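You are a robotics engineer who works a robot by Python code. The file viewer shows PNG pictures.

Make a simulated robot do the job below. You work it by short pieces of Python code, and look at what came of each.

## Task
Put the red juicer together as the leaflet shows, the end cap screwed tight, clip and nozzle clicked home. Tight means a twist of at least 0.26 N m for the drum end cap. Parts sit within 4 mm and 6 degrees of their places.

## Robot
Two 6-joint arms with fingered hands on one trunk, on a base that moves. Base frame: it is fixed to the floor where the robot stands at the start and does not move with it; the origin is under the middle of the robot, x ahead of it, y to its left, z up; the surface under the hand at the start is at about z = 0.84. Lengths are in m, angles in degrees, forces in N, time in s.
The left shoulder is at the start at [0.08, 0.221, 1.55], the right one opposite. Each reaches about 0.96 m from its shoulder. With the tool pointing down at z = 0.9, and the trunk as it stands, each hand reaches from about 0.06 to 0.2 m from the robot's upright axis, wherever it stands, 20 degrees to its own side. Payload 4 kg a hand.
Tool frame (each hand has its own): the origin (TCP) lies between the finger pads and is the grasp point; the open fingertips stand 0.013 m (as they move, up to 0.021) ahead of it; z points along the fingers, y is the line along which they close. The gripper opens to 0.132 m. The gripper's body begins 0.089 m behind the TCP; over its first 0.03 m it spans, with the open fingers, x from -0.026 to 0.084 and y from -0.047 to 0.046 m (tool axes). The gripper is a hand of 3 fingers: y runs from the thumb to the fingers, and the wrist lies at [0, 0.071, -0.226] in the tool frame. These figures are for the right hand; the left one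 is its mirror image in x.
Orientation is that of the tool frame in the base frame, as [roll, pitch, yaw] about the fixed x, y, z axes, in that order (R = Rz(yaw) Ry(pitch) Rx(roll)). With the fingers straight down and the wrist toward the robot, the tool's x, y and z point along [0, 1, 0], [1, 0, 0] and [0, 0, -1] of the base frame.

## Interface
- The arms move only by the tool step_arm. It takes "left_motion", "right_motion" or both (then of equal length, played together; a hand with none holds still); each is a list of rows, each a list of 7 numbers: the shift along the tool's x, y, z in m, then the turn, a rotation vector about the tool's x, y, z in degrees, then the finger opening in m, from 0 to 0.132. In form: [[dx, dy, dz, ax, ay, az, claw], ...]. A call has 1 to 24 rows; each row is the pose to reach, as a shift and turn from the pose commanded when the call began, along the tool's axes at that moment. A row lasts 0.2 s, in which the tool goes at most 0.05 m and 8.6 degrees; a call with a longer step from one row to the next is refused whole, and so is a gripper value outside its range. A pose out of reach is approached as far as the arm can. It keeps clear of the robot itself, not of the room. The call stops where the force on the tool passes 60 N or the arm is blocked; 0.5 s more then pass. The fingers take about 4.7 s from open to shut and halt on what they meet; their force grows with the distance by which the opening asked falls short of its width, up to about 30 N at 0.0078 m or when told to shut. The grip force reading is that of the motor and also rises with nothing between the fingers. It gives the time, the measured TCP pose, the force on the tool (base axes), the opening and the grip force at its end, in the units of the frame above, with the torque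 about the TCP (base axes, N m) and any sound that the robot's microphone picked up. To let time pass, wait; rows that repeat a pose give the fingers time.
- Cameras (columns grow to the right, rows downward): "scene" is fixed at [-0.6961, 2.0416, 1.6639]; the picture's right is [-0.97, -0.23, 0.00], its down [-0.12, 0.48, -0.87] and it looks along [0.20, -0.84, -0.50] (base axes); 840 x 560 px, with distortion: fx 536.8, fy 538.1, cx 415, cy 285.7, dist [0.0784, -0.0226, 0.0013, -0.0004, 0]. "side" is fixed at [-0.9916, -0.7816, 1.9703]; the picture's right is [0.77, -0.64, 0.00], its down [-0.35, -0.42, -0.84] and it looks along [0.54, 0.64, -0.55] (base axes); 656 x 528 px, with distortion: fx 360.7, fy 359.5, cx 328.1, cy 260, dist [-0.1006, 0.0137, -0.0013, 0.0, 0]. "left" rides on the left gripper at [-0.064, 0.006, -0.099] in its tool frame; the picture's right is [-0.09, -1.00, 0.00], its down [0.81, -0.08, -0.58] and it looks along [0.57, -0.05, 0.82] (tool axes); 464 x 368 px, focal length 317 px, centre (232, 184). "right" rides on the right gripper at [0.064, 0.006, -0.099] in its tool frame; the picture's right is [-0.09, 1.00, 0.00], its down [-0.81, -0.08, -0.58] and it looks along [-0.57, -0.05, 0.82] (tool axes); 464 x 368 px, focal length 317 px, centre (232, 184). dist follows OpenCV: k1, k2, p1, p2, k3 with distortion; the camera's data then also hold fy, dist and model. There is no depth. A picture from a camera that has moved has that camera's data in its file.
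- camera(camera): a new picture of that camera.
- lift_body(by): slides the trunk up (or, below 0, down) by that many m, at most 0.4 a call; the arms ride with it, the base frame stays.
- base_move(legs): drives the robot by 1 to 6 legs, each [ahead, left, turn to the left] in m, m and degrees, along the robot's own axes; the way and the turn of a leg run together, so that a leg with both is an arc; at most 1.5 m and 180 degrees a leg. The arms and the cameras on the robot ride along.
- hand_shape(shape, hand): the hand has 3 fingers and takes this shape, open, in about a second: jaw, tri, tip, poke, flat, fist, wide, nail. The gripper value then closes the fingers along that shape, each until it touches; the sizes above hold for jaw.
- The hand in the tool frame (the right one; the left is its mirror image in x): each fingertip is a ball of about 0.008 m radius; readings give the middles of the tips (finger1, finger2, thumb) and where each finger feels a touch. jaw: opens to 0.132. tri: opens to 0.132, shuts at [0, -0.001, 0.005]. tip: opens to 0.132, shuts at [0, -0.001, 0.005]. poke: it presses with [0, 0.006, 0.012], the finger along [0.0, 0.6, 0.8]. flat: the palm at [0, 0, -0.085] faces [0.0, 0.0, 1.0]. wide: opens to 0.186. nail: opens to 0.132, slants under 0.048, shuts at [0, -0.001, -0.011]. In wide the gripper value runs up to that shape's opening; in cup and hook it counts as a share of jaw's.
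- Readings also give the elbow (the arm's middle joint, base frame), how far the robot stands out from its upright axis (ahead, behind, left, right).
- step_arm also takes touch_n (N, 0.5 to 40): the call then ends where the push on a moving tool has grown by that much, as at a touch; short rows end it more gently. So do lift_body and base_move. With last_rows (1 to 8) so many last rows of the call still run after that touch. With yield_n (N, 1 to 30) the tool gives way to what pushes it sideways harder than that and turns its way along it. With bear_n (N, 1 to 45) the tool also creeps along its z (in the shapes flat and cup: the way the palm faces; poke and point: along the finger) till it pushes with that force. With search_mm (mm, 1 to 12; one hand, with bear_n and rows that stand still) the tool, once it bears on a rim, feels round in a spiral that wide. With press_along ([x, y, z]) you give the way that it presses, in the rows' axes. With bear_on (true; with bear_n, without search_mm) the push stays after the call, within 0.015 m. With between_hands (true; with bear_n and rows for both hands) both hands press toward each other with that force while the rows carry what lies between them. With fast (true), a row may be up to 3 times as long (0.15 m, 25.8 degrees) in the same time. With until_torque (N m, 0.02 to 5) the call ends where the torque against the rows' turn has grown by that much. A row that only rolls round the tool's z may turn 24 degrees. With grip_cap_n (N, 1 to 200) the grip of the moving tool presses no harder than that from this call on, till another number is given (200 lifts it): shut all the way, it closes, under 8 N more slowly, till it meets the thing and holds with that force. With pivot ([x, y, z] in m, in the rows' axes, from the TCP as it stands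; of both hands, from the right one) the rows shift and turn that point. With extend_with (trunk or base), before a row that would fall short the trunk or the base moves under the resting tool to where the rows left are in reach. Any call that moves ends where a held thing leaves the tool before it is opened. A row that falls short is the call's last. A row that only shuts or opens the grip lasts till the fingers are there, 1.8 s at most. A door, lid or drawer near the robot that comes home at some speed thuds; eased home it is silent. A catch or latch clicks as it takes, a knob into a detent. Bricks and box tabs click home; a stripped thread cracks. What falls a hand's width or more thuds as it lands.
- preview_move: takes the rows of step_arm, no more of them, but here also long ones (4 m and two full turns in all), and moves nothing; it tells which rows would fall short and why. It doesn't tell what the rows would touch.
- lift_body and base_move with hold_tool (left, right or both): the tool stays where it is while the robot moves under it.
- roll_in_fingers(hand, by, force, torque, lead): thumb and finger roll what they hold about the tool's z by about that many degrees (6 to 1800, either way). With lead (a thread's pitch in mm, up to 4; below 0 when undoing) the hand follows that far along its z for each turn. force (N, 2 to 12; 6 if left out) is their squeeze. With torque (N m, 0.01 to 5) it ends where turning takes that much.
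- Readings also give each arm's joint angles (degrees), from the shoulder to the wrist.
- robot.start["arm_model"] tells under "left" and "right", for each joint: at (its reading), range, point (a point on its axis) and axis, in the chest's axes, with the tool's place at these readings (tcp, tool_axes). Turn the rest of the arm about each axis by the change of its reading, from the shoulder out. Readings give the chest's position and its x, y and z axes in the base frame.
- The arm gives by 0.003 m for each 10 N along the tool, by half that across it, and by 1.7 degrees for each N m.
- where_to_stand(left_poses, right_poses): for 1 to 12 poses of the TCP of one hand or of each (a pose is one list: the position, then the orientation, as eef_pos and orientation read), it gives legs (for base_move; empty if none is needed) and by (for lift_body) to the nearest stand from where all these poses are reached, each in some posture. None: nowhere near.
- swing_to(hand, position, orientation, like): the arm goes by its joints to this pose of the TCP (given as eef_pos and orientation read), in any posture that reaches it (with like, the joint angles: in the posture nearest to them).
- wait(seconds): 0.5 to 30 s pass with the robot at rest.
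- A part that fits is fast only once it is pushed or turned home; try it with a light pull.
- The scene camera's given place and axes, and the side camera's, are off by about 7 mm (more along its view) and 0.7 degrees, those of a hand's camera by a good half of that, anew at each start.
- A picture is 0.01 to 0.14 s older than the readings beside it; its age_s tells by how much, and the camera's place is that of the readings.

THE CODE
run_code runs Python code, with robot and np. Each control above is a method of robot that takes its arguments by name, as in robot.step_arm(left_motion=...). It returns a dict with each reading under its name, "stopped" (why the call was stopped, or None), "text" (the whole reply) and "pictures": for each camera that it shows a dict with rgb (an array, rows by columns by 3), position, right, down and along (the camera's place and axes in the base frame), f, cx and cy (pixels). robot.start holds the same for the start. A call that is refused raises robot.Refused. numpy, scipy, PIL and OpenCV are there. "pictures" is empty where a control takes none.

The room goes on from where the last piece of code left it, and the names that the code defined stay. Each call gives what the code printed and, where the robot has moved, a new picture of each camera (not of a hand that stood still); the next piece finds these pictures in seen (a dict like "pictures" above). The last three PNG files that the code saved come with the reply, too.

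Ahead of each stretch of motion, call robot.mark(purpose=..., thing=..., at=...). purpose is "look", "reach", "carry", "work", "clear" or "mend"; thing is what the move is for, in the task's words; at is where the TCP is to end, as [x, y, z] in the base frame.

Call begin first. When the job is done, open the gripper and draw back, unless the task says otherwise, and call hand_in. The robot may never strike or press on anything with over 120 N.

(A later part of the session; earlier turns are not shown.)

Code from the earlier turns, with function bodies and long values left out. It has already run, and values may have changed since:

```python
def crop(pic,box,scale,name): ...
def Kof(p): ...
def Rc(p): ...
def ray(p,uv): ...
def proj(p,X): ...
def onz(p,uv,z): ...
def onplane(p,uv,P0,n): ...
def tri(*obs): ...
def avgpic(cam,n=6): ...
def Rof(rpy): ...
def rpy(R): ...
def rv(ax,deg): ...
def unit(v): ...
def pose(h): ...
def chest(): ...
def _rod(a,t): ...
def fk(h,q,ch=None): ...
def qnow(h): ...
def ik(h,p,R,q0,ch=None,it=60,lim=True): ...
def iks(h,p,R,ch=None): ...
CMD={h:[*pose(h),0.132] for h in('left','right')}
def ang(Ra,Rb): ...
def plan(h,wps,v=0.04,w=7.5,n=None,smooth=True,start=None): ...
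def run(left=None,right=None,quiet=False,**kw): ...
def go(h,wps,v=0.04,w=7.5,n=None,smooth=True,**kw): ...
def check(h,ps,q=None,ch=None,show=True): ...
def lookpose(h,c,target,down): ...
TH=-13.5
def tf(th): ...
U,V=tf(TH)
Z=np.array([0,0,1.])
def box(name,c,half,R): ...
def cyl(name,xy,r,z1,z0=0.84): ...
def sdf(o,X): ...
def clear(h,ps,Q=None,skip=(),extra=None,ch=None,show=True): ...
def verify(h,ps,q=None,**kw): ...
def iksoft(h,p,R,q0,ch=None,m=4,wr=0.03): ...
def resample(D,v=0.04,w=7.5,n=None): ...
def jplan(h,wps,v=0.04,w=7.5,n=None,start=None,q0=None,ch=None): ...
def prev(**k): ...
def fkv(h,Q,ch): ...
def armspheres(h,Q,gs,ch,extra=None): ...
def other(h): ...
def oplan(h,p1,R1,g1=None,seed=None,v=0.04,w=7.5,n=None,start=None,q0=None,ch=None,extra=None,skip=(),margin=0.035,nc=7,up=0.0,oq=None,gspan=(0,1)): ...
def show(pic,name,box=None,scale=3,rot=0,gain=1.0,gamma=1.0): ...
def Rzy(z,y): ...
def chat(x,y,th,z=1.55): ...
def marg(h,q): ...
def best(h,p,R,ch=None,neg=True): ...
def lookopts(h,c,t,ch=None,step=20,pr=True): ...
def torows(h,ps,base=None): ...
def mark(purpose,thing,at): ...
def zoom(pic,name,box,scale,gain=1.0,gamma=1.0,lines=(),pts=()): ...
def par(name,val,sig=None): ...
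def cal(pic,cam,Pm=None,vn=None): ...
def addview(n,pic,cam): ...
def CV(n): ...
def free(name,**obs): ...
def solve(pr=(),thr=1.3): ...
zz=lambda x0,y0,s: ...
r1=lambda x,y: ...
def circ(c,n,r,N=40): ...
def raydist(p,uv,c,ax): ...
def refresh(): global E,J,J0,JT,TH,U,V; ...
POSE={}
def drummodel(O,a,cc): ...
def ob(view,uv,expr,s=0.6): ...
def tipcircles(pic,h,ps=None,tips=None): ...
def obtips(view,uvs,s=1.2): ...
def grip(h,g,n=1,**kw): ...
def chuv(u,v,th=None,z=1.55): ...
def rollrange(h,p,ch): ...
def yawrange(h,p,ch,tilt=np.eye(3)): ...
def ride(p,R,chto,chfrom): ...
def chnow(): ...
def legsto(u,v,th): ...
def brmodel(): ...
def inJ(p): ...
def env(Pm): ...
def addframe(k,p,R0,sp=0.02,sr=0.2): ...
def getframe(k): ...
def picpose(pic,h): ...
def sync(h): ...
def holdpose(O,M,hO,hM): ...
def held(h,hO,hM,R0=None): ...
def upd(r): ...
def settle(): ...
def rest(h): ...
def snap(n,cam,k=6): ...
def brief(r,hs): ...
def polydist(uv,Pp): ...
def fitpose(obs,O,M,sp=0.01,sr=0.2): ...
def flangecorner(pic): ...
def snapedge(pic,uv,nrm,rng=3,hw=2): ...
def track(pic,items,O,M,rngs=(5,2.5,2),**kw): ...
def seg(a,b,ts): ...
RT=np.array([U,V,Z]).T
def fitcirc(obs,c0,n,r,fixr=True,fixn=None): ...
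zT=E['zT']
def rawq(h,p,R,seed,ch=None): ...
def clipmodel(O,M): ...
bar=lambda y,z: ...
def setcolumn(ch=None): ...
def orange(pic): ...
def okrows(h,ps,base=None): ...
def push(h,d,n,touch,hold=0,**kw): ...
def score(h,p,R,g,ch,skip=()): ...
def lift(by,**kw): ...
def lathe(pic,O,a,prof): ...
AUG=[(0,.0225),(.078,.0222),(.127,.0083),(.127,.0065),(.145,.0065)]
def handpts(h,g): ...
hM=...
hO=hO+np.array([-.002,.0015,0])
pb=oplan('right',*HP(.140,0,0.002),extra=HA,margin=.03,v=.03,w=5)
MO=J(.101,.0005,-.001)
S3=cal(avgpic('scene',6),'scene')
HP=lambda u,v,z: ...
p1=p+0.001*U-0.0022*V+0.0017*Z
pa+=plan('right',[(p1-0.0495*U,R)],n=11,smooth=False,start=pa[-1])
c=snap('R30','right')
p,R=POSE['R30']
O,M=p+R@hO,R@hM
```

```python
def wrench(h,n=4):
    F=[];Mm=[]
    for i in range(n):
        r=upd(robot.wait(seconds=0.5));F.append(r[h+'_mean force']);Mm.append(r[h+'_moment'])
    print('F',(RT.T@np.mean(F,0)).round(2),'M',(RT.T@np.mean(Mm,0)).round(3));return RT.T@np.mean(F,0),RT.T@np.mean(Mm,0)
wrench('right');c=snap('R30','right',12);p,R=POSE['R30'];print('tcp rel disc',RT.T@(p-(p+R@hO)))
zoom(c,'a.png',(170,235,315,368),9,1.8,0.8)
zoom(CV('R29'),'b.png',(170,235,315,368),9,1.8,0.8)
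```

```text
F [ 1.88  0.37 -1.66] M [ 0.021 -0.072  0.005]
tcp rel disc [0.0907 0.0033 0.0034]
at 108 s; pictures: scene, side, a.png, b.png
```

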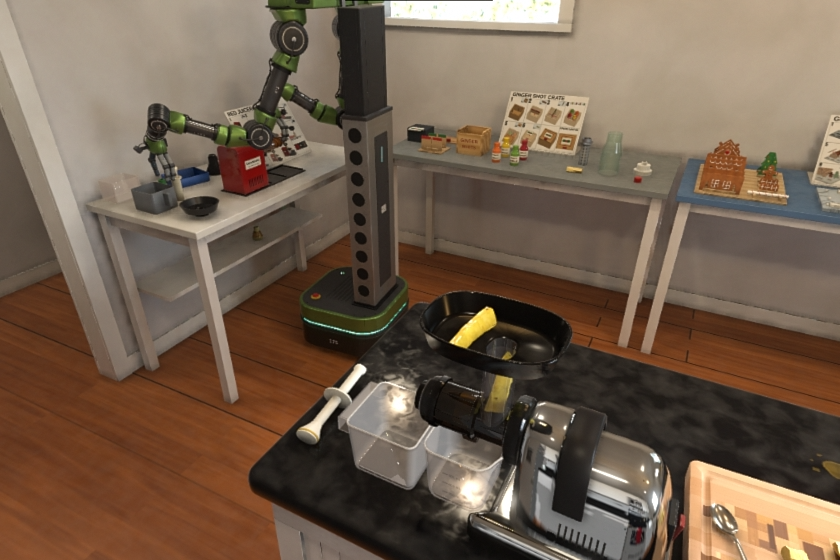

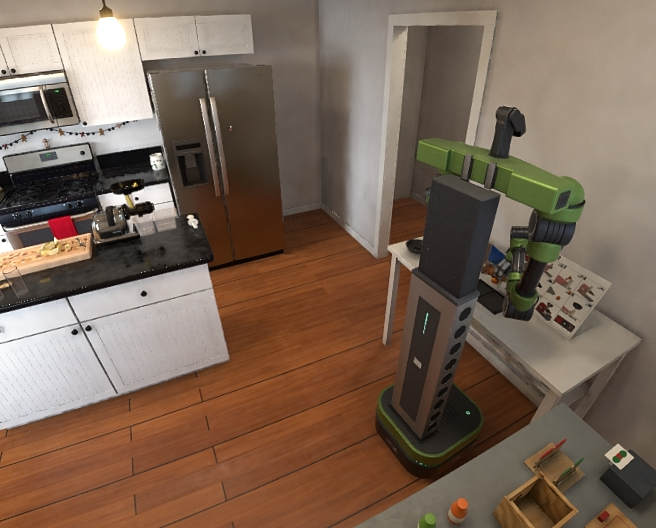

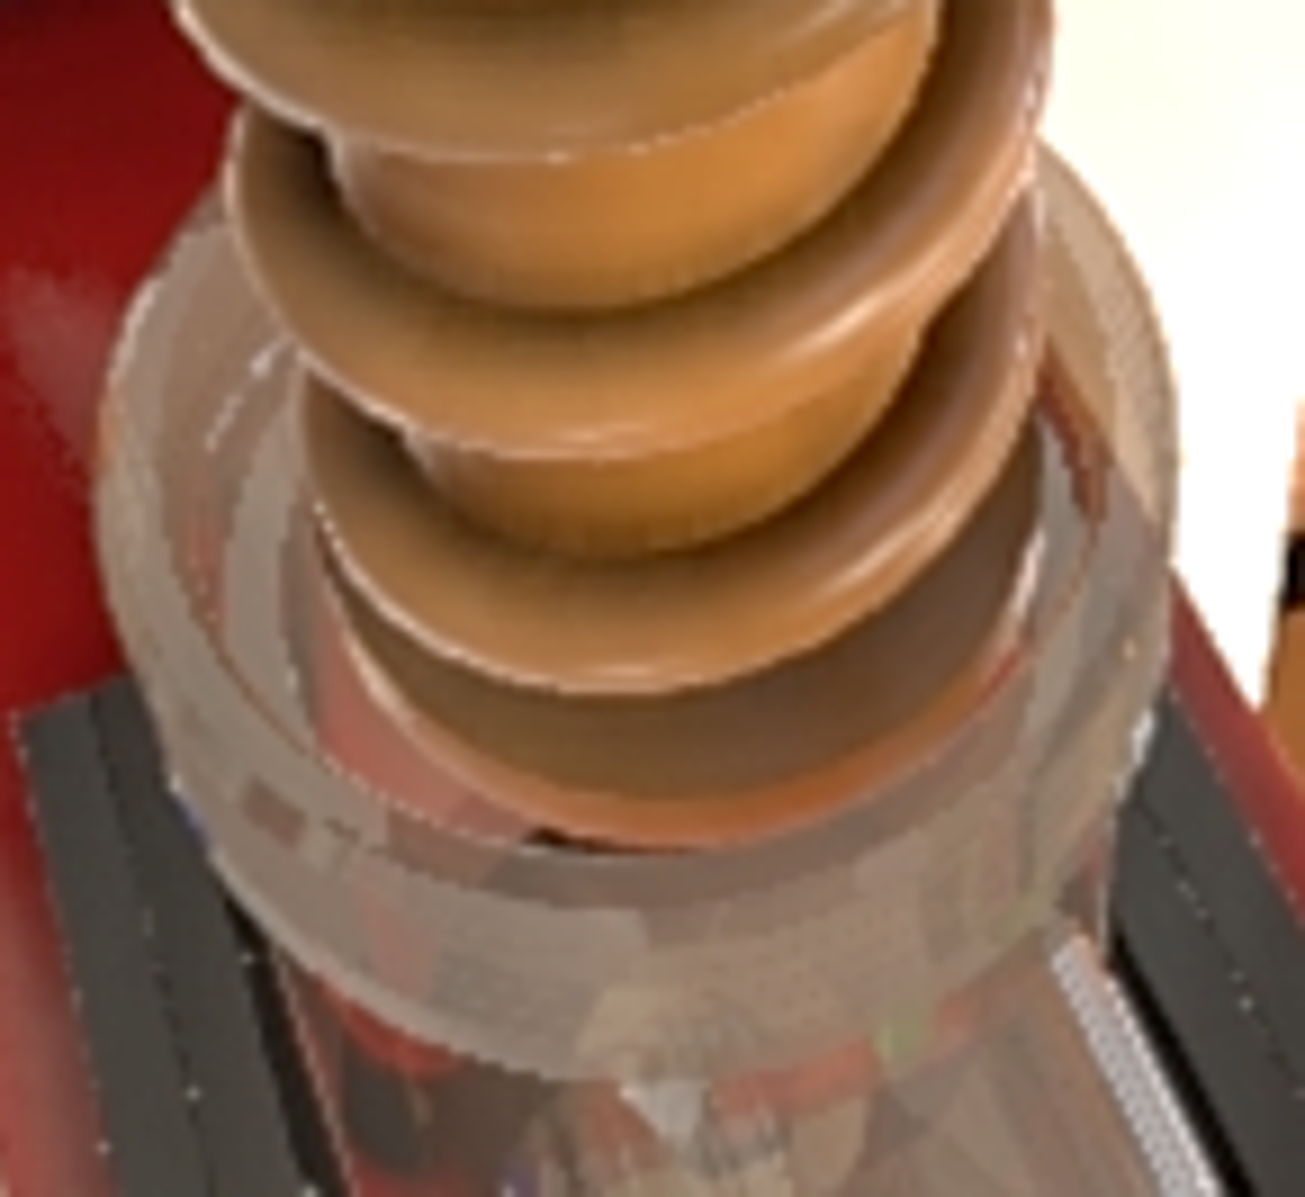

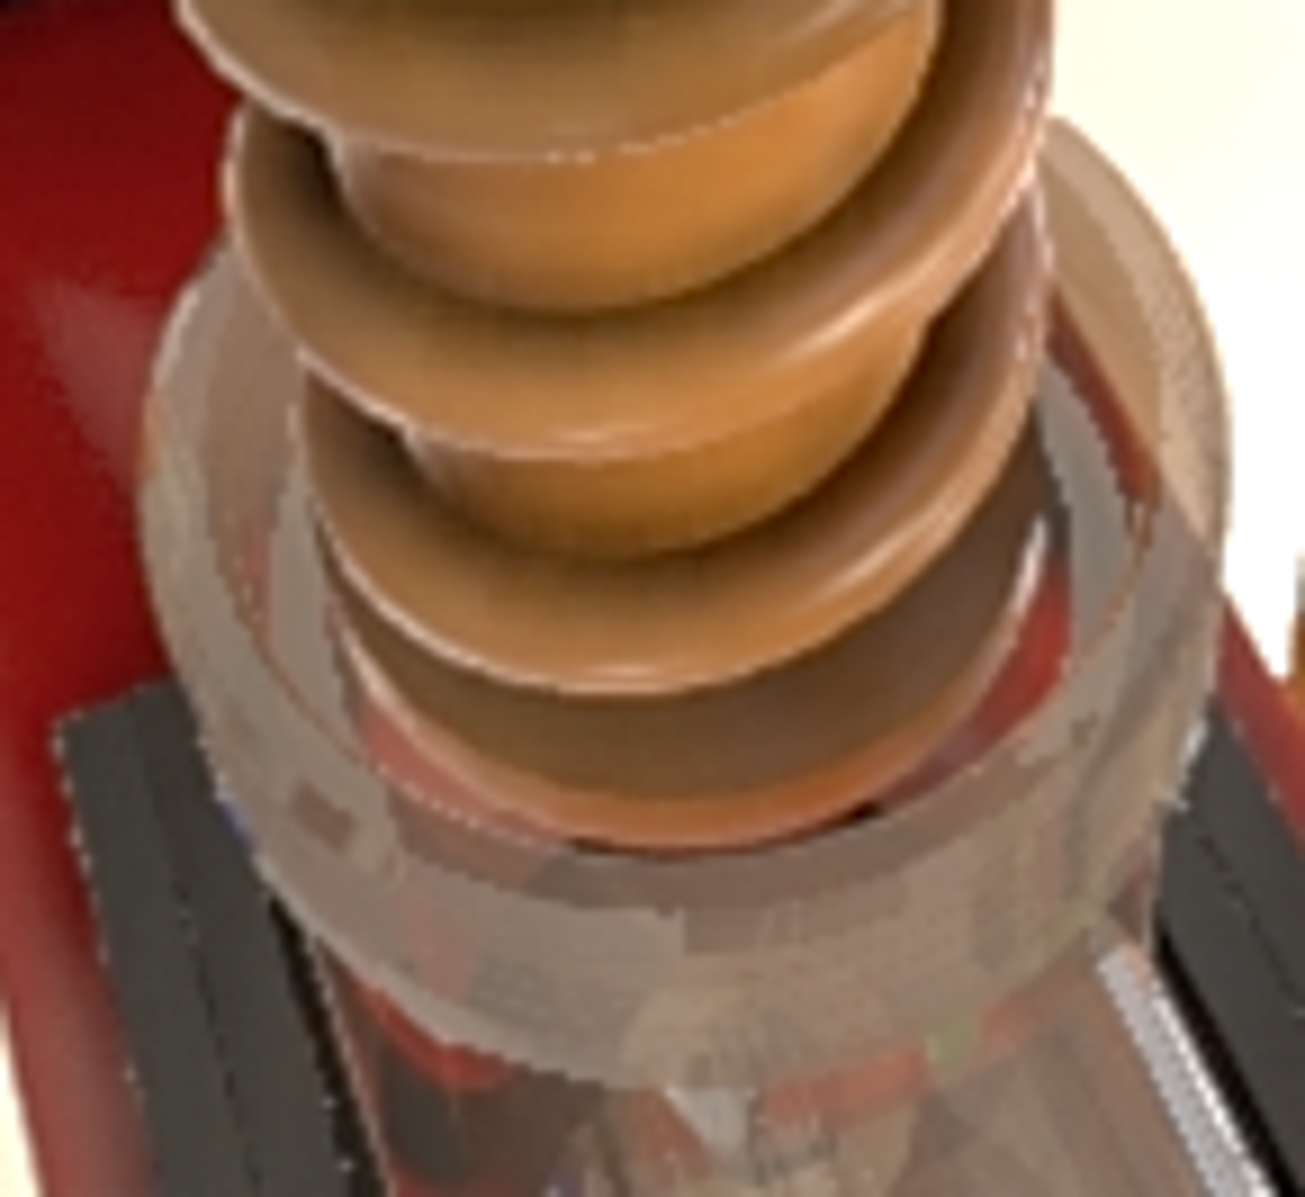

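```python
z9=zz(170,235,9);c9=CV('R29')
m9=fitcirc([(c9,z9(*uv)) for uv in[(205,480),(250,660),(370,785),(570,850),(700,853),(900,806),(1070,680),(1155,500)]],MO,U,.0292,False,True);print('mouth29',inJ(m9[0]),m9[1:])
m0=fitcirc([(c,z9(*uv)) for uv in[(160,480),(205,640),(320,765),(520,847),(650,855),(850,815),(1010,690),(1110,500)]],MO,U,.0292,False,True);print('mouth30',inJ(m0[0]),m0[1:])
for u_ in(.081,.083,.085):
    s9=fitcirc([(c9,z9(*uv)) for uv in[(335,660),(355,740),(1062,480),(1073,580),(1068,660)]],m9[0]+(u_-.101)*U,U,.0255,False,True)
    d9=[fitcirc([(cc,z9(*uv)) for uv in[(385,720),(480,795),(600,840),(700,848),(1000,650),(1040,540)]],J(u_+.001,0,0),U,.0227,True,True) for cc in(c9,c)]
    print(u_,'step',RT.T@(s9[0]-m9[0]),s9[1:],'disc',RT.T@(d9[0][0]-m9[0]),RT.T@(d9[1][0]-m0[0]),d9[0][2])
```

```text
mouth29 [0.101  0.0002 0.0008] (np.float64(0.028900687601922877), np.float64(1.1))
mouth30 [ 0.101  -0.0012  0.0016] (np.float64(0.02901399619494212), np.float64(0.6))
0.081 step [-0.02   -0.0004 -0.    ] (np.float64(0.024230391289872907), np.float64(0.4)) disc [-0.019  -0.0006 -0.0033] [-0.019  -0.0027 -0.0021] 1.1
0.083 step [-0.018  -0.0001  0.0011] (np.float64(0.023944923066708503), np.float64(0.4)) disc [-0.017  -0.0003 -0.0025] [-0.017  -0.0024 -0.0013] 0.9
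0.085 step [-0.016   0.0002  0.0022] (np.float64(0.02365945483901149), np.float64(0.4)) disc [-0.015   0.     -0.0017] [-0.015  -0.0021 -0.0005] 0.7
at 108 s; pictures: none, as the robot has not moved
```

```python
p,R,g=CMD['right'];p1=p+0.0012*U+0.0023*V+0.0021*Z
pa=plan('right',[(p1,R)],n=2,smooth=False);pa+=plan('right',[(p1-0.006*U,R)],n=3,smooth=False,start=pa[-1]);pa+=plan('right',[(p1-0.049*U,R)],n=9,smooth=False,start=pa[-1])
r=run(right=pa,touch_n=4)
c=snap('R31','right');p,R=POSE['R31'];O,M=p+R@hO,R@hM;held('right',hO,hM)
zoom(c,'a.png',(120,0,360,368),4,1.4,0.8)
```

```text
right pJ [0.1262 0.003  0.0062] F [ 0.4  0.1 -0.9] M [-0.04 -0.04 -0.04] w 0.0369 gf 30.0 q [ -47.    5.  118.  -14. -106. -132.]
  t 111.3 stopped None {'right_touch': [[0.0101, 0.0177, 0.005], [-0.0106, 0.0231, 0.006], [-0.0014, -0.021, 0.0038]]}
held at [ 0.0356 -0.0017  0.0028] rot [-0.06  0.69  0.04] F [ 0.4  0.1 -0.9] M [-0.04 -0.04 -0.04]
at 111 s; pictures: scene, right, side, a.png
```

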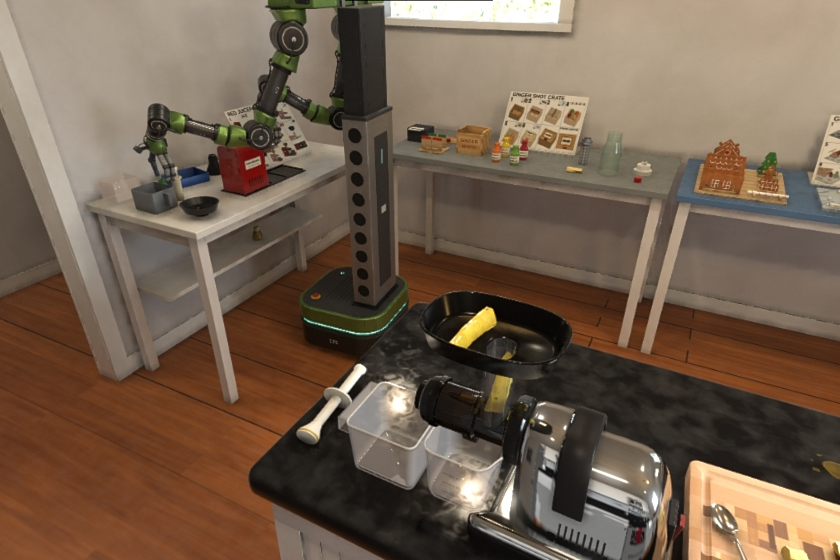

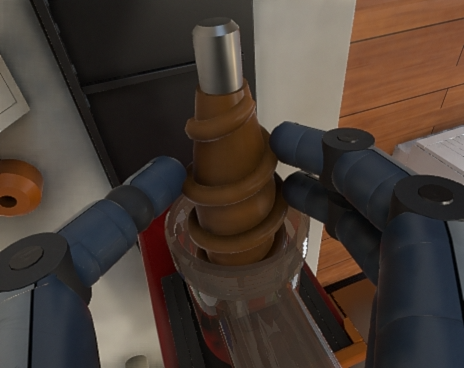

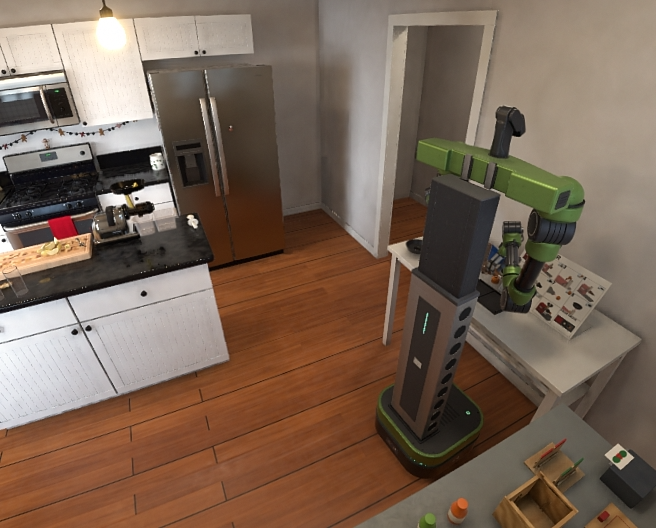

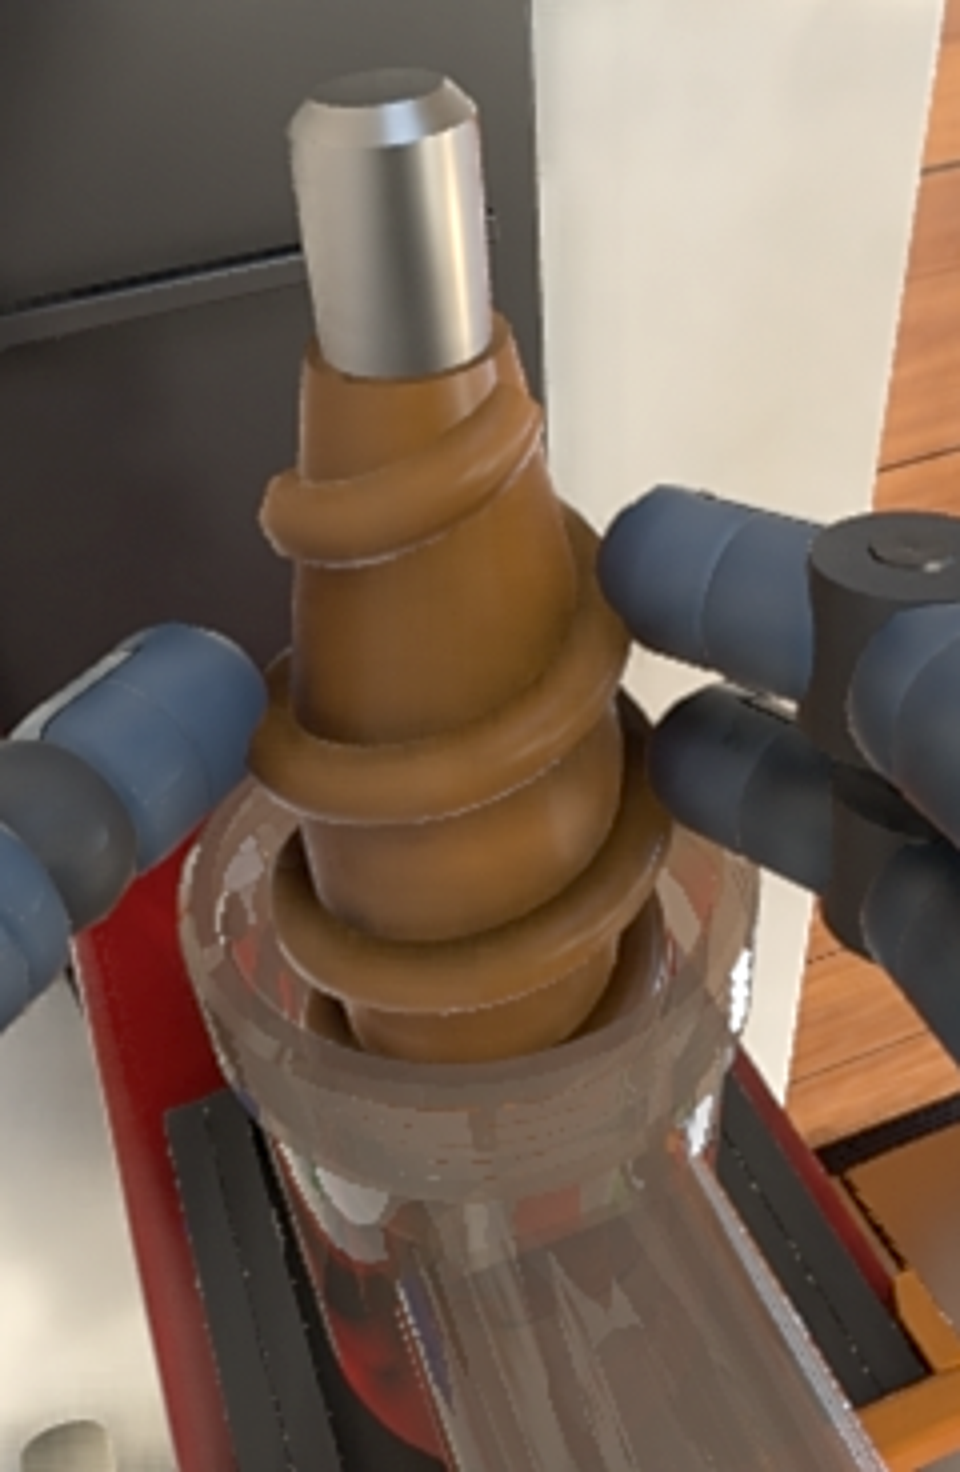

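```python
r=push('right',-0.0035*U,2,3)
p,R,g=CMD['right'];mark('reach','auger',p+0.034*U)
r=run(right=[(p,R,0.049),(p+0.008*U,R,0.049),(p+0.022*U,R,0.044),(p+0.034*U,R,0.039)])
c=snap('R32','right');p2,R2=POSE['R32']
zoom(c,'a.png',(120,60,360,368),4.5,1.4,0.8,lathe(c,J(.032,-.001,0),U,AUG)+[circ(MO,U,.032)])
```

```text
right pJ [0.1227 0.0025 0.0052] F [ 0.7  0.2 -2.3] M [-0.01 -0.03  0.02] w 0.0369 gf 30.0 q [ -47.    6.  118.  -14. -106. -132.]
  t 112.2 stopped None {'right_touch': [[0.0102, 0.0186, 0.005], [-0.0108, 0.0229, 0.0062], [-0.0024, -0.0206, 0.0041]]}
right pJ [0.1563 0.0011 0.006 ] F [-1.1  0.6  0.4] M [-0.02 -0.    0.  ] w 0.0394 gf 0.0 q [ -44.    2.  123.  -13. -106. -134.]
  t 114.5 stopped None {}
at 114 s; pictures: scene, right, side, a.png
```

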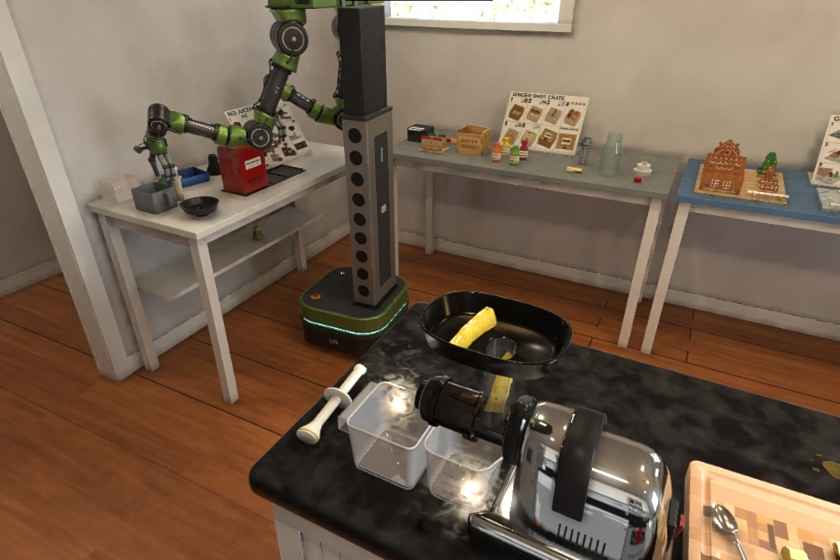

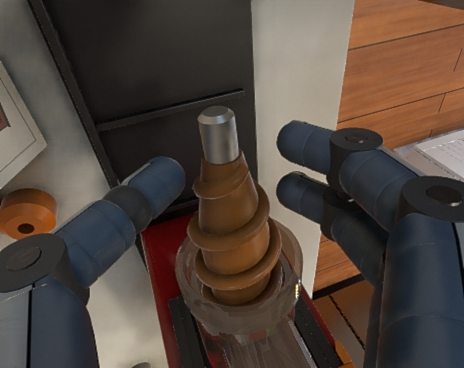

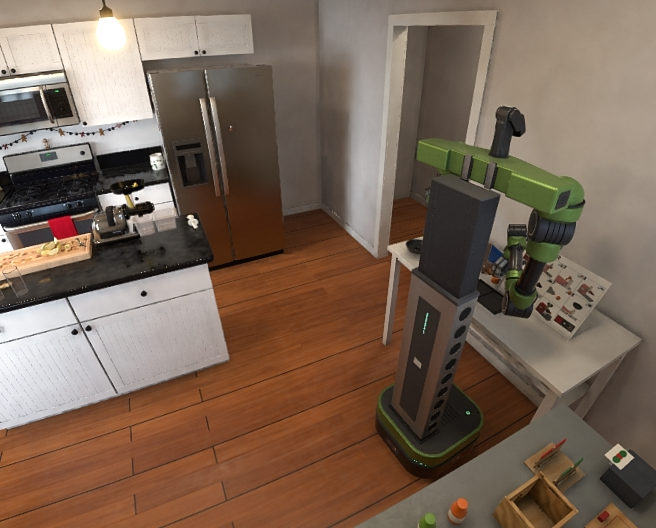

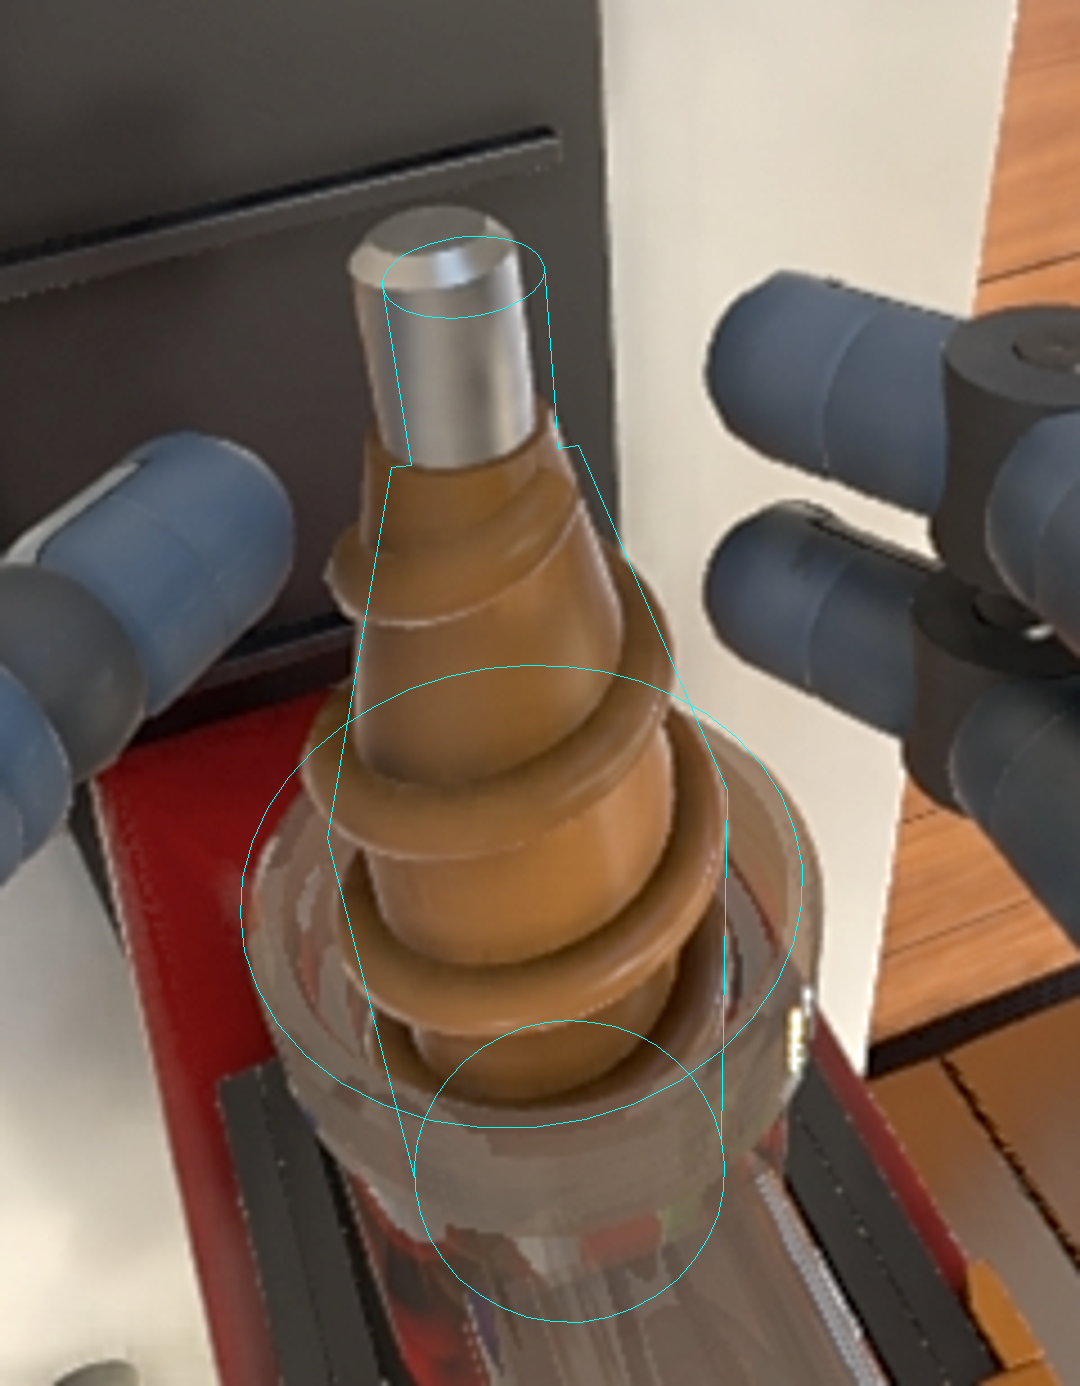

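```python
p,R,g=CMD['right'];p1=p-0.0022*R[:,1]+0.003*R[:,2]+0.002*U
r=run(right=[(p1,R,0.034),(p1,R,0.006)],grip_cap_n=10);print(r['right_fingertips'])
mark('work','auger',p1-0.032*U)
pa=plan('right',[(p1-0.004*U+0.001*Z,R)],n=2,smooth=False);pa+=plan('right',[(p1-0.036*U+0.001*Z,R)],n=11,smooth=False,start=pa[-1])
r=run(right=pa,touch_n=5);print(RT.T@(rest('right')[0]-p1))
c=snap('R33','right')
zoom(c,'a.png',(120,60,360,368),4.5,1.4,0.8,lathe(c,J(.001,-.001,0),U,AUG)+[circ(MO,U,.032)])
```

```text
right pJ [0.157  0.0029 0.0027] F [ 0.   0.  -0.1] M [-0.    0.01  0.03] w 0.0212 gf 10.2 q [ -44.    2.  122.  -13. -106. -135.]
  t 116.1 stopped None {'right_touch': [[0.0115, 0.0057, 0.0057], [-0.0128, 0.0152, 0.0056], [-0.0023, -0.01, 0.0046]]}
[[0.0119, 0.0124, 0.0024], [-0.0116, 0.0196, 0.0053], [0.0002, -0.0167, 0.0032]]
right pJ [0.1535 0.0038 0.0029] F [-1.8 -1.1  1. ] M [-0.    0.02  0.06] w 0.0207 gf 10.1 q [ -44.    2.  122.  -13. -106. -134.]
  t 117.5 stopped stopped in row 4 (right hand): the force on the tool changed by as much as was asked; the commanded pose now lies on the row's line, as far along as the tool got {'right_touch': [[0.0124, 0.0066, 0.0059], [-0.0128, 0.0138, 0.0056], [-0.0026, -0.0102, 0.0052]]}
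[-0.002  -0.001   0.0018]
at 117 s; pictures: scene, right, side, a.png
```

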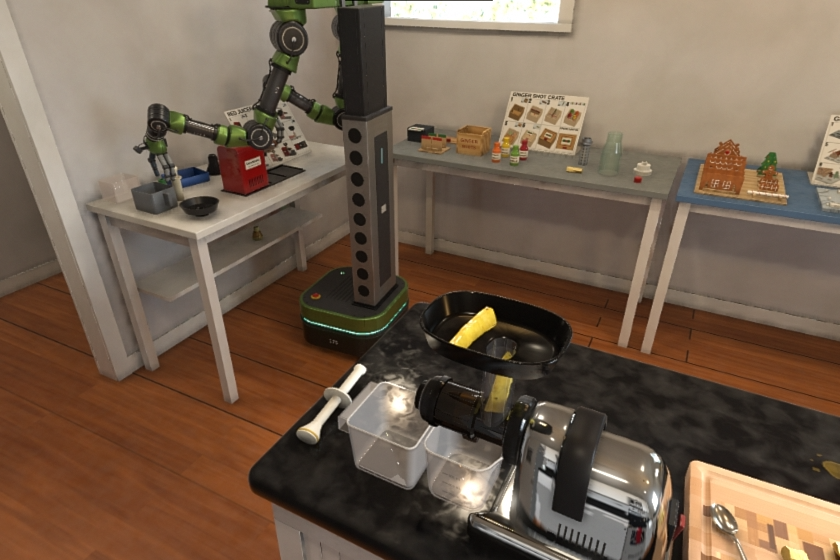

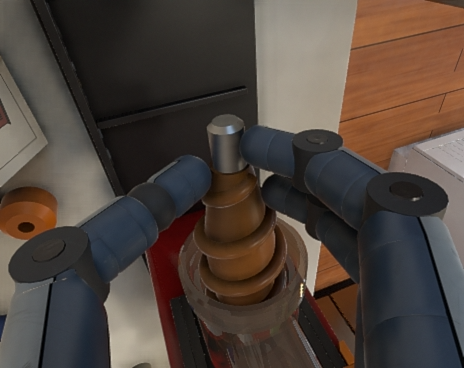

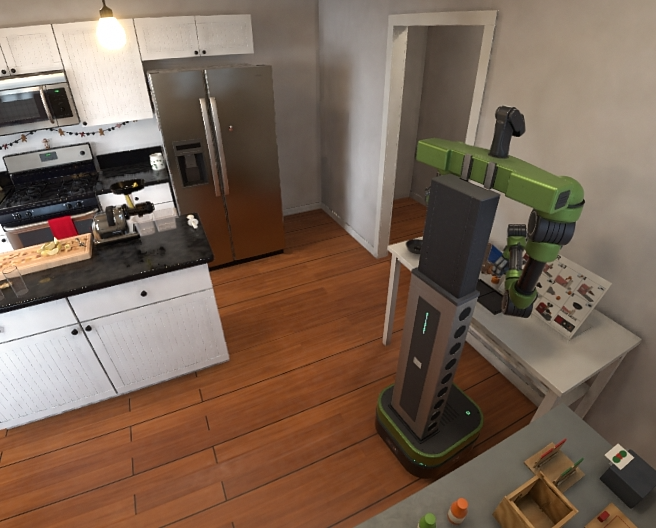

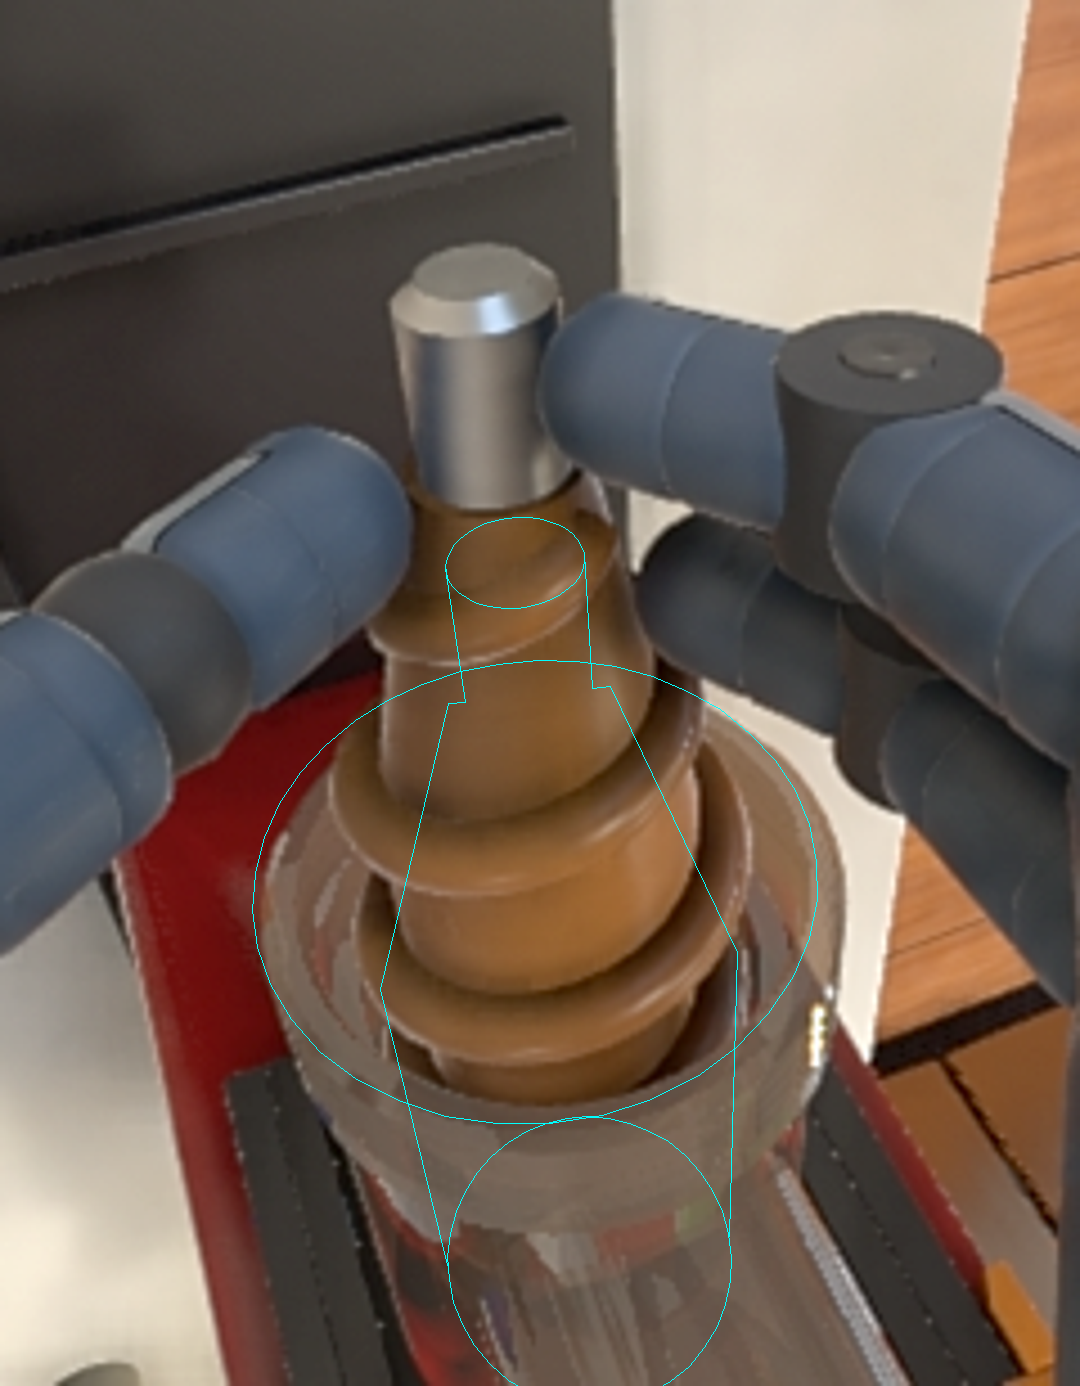

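```python
p,R,g=CMD['right'];p2=p+0.003*Z+0.0005*U
pa=plan('right',[(p2,R)],n=2,smooth=False);pa+=plan('right',[(p2-0.033*U,R)],n=12,smooth=False,start=pa[-1])
r=run(right=pa,touch_n=6);print(RT.T@(rest('right')[0]-p1))
c=snap('R34','right')
zoom(c,'a.png',(120,60,360,368),4.5,1.4,0.8,lathe(c,J(.001,-.001,0),U,AUG)+[circ(MO,U,.032)])
```

```text
right pJ [0.1261 0.0032 0.0073] F [ 2.8 -1.3  0.8] M [ 0.01 -0.01  0.06] w 0.0184 gf 9.8 q [ -47.    6.  118.  -14. -107. -132.]
  t 121.0 stopped stopped in row 14 (right hand): the force on the tool changed by as much as was asked; the commanded pose now lies on the row's line, as far along as the tool got {'right_touch': [[0.0125, 0.0056, 0.0052], [-0.013, 0.0141, 0.0062], [-0.0021, -0.0111, 0.0061]]}
[-0.0294 -0.0001  0.0041]
at 121 s; pictures: scene, right, side, a.png
```

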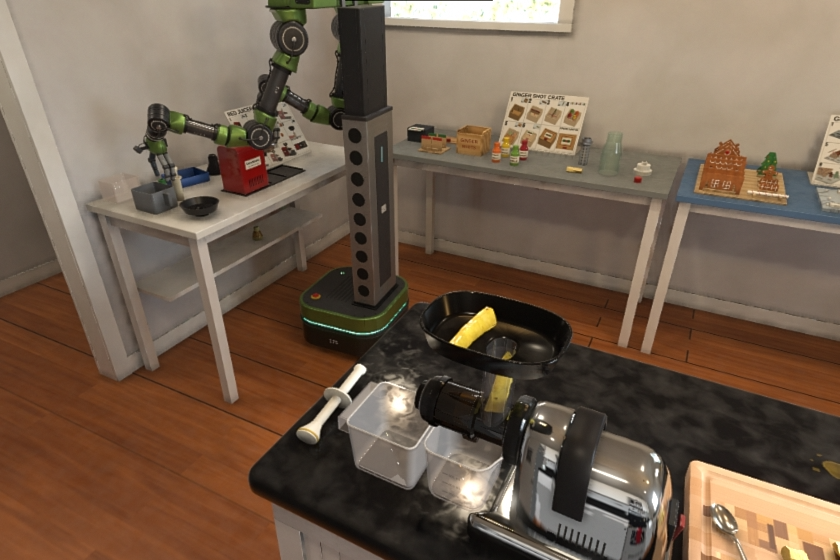

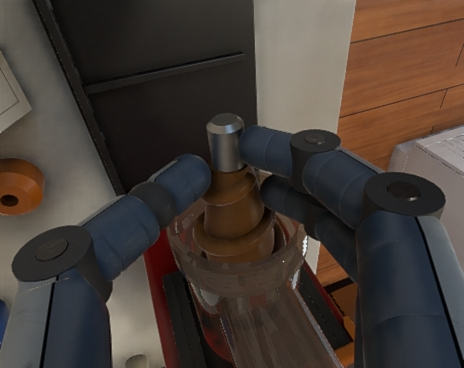

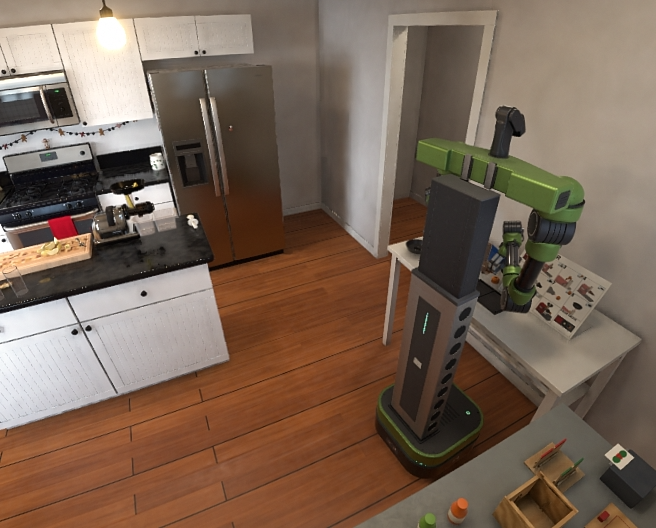

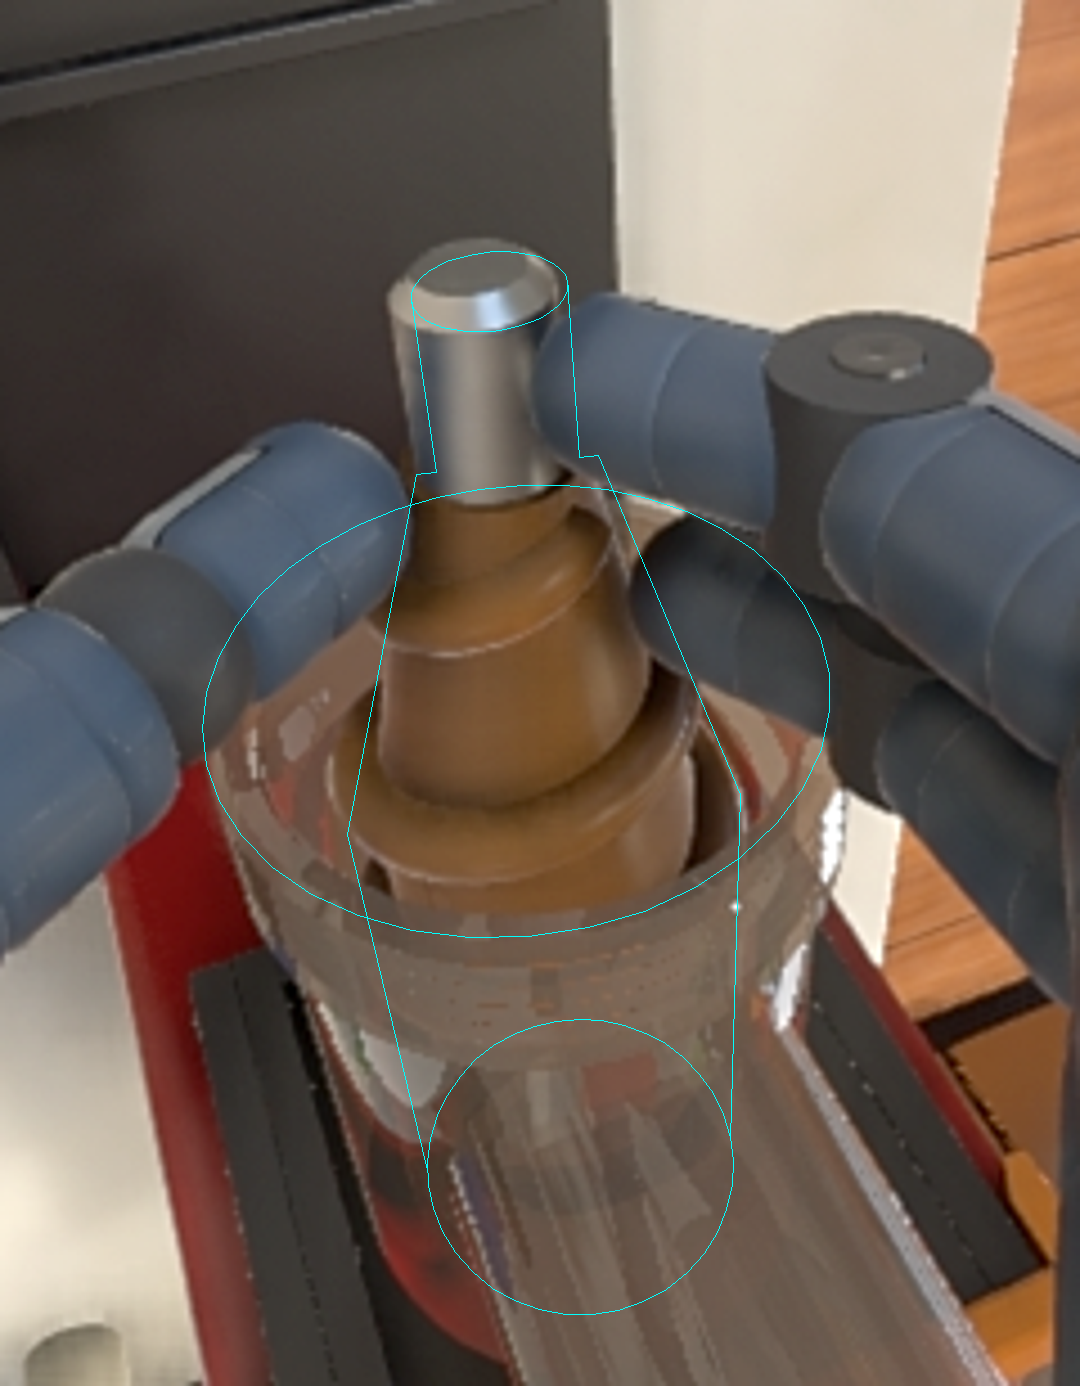

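```python
print([ (n,inJ(E[n])) for n in('scr','capt','noz','pus')])
SC=E['scr'].copy();SC[2]=zT
zoom(CV('R10'),'a.png',(365,55,435,130),12,1.3,0.8)
zoom(CV('L6'),'b.png',(325,85,410,170),10,1.2,0.8)
for bu,bv,z_ in[(-.05,.22,1.48),(-.10,.22,1.52),(-.03,.27,1.48),(-.05,.27,1.52),(-.12,.22,1.55)]:
    ch=chuv(bu,bv,-10,z_)
    for yw in(-100,-80):
        print(bu,bv,z_,yw,[(x[0].tolist(),x[2],x[3][0],x[3][2]) if x else None for x in [score('right',SC+[0,0,dz],Rof([180,0,TH+yw]),.045,ch,('screen',)) for dz in(.058,.13)]])
```

```text
[('scr', array([-0.2969,  0.2439, -0.087 ])), ('capt', array([ 0.0193,  0.2757, -0.0682])), ('noz', array([ 0.0556,  0.1411, -0.1273])), ('pus', array([-0.3091,  0.143 , -0.018 ]))]
-0.05 0.22 1.48 -100 [None, ([-48.0, 52.0, 31.0, -38.0, -67.0, -107.0], 'pusher', 0.024, 'fing')]
-0.05 0.22 1.48 -80 [None, ([-46.0, 45.0, 44.0, -29.0, -60.0, -131.0], 'pusher', 0.022, 'fing')]
-0.1 0.22 1.52 -100 [None, ([-45.0, 41.0, 44.0, -37.0, -67.0, -112.0], 'pusher', 0.024, 'fing')]
-0.1 0.22 1.52 -80 [([-43.0, 43.0, 27.0, -35.0, -43.0, -122.0], 'pusher', 0.009, 'fing'), ([-43.0, 37.0, 52.0, -27.0, -58.0, -134.0], 'pusher', 0.022, 'fing')]
-0.03 0.27 1.48 -100 [None, ([-52.0, 47.0, 40.0, -38.0, -73.0, -107.0], 'pusher', 0.024, 'fing')]
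-0.03 0.27 1.48 -80 [([-51.0, 47.0, 28.0, -36.0, -51.0, -117.0], 'pusher', 0.009, 'fing'), ([-51.0, 41.0, 50.0, -30.0, -65.0, -128.0], 'pusher', 0.022, 'fing')]
-0.05 0.27 1.52 -100 [None, ([-51.0, 44.0, 38.0, -39.0, -69.0, -105.0], 'pusher', 0.024, 'fing')]
-0.05 0.27 1.52 -80 [([-50.0, 50.0, 14.0, -42.0, -42.0, -109.0], 'pusher', 0.009, 'fing'), ([-50.0, 38.0, 49.0, -31.0, -60.0, -127.0], 'pusher', 0.022, 'fing')]
-0.12 0.22 1.55 -100 [None, ([-44.0, 39.0, 43.0, -37.0, -63.0, -111.0], 'pusher', 0.024, 'fing')]
-0.12 0.22 1.55 -80 [([-42.0, 45.0, 18.0, -40.0, -36.0, -117.0], 'pusher', 0.009, 'fing'), ([-42.0, 34.0, 51.0, -28.0, -55.0, -134.0], 'pusher', 0.022, 'fing')]
at 121 s; pictures: a.png, b.png
```

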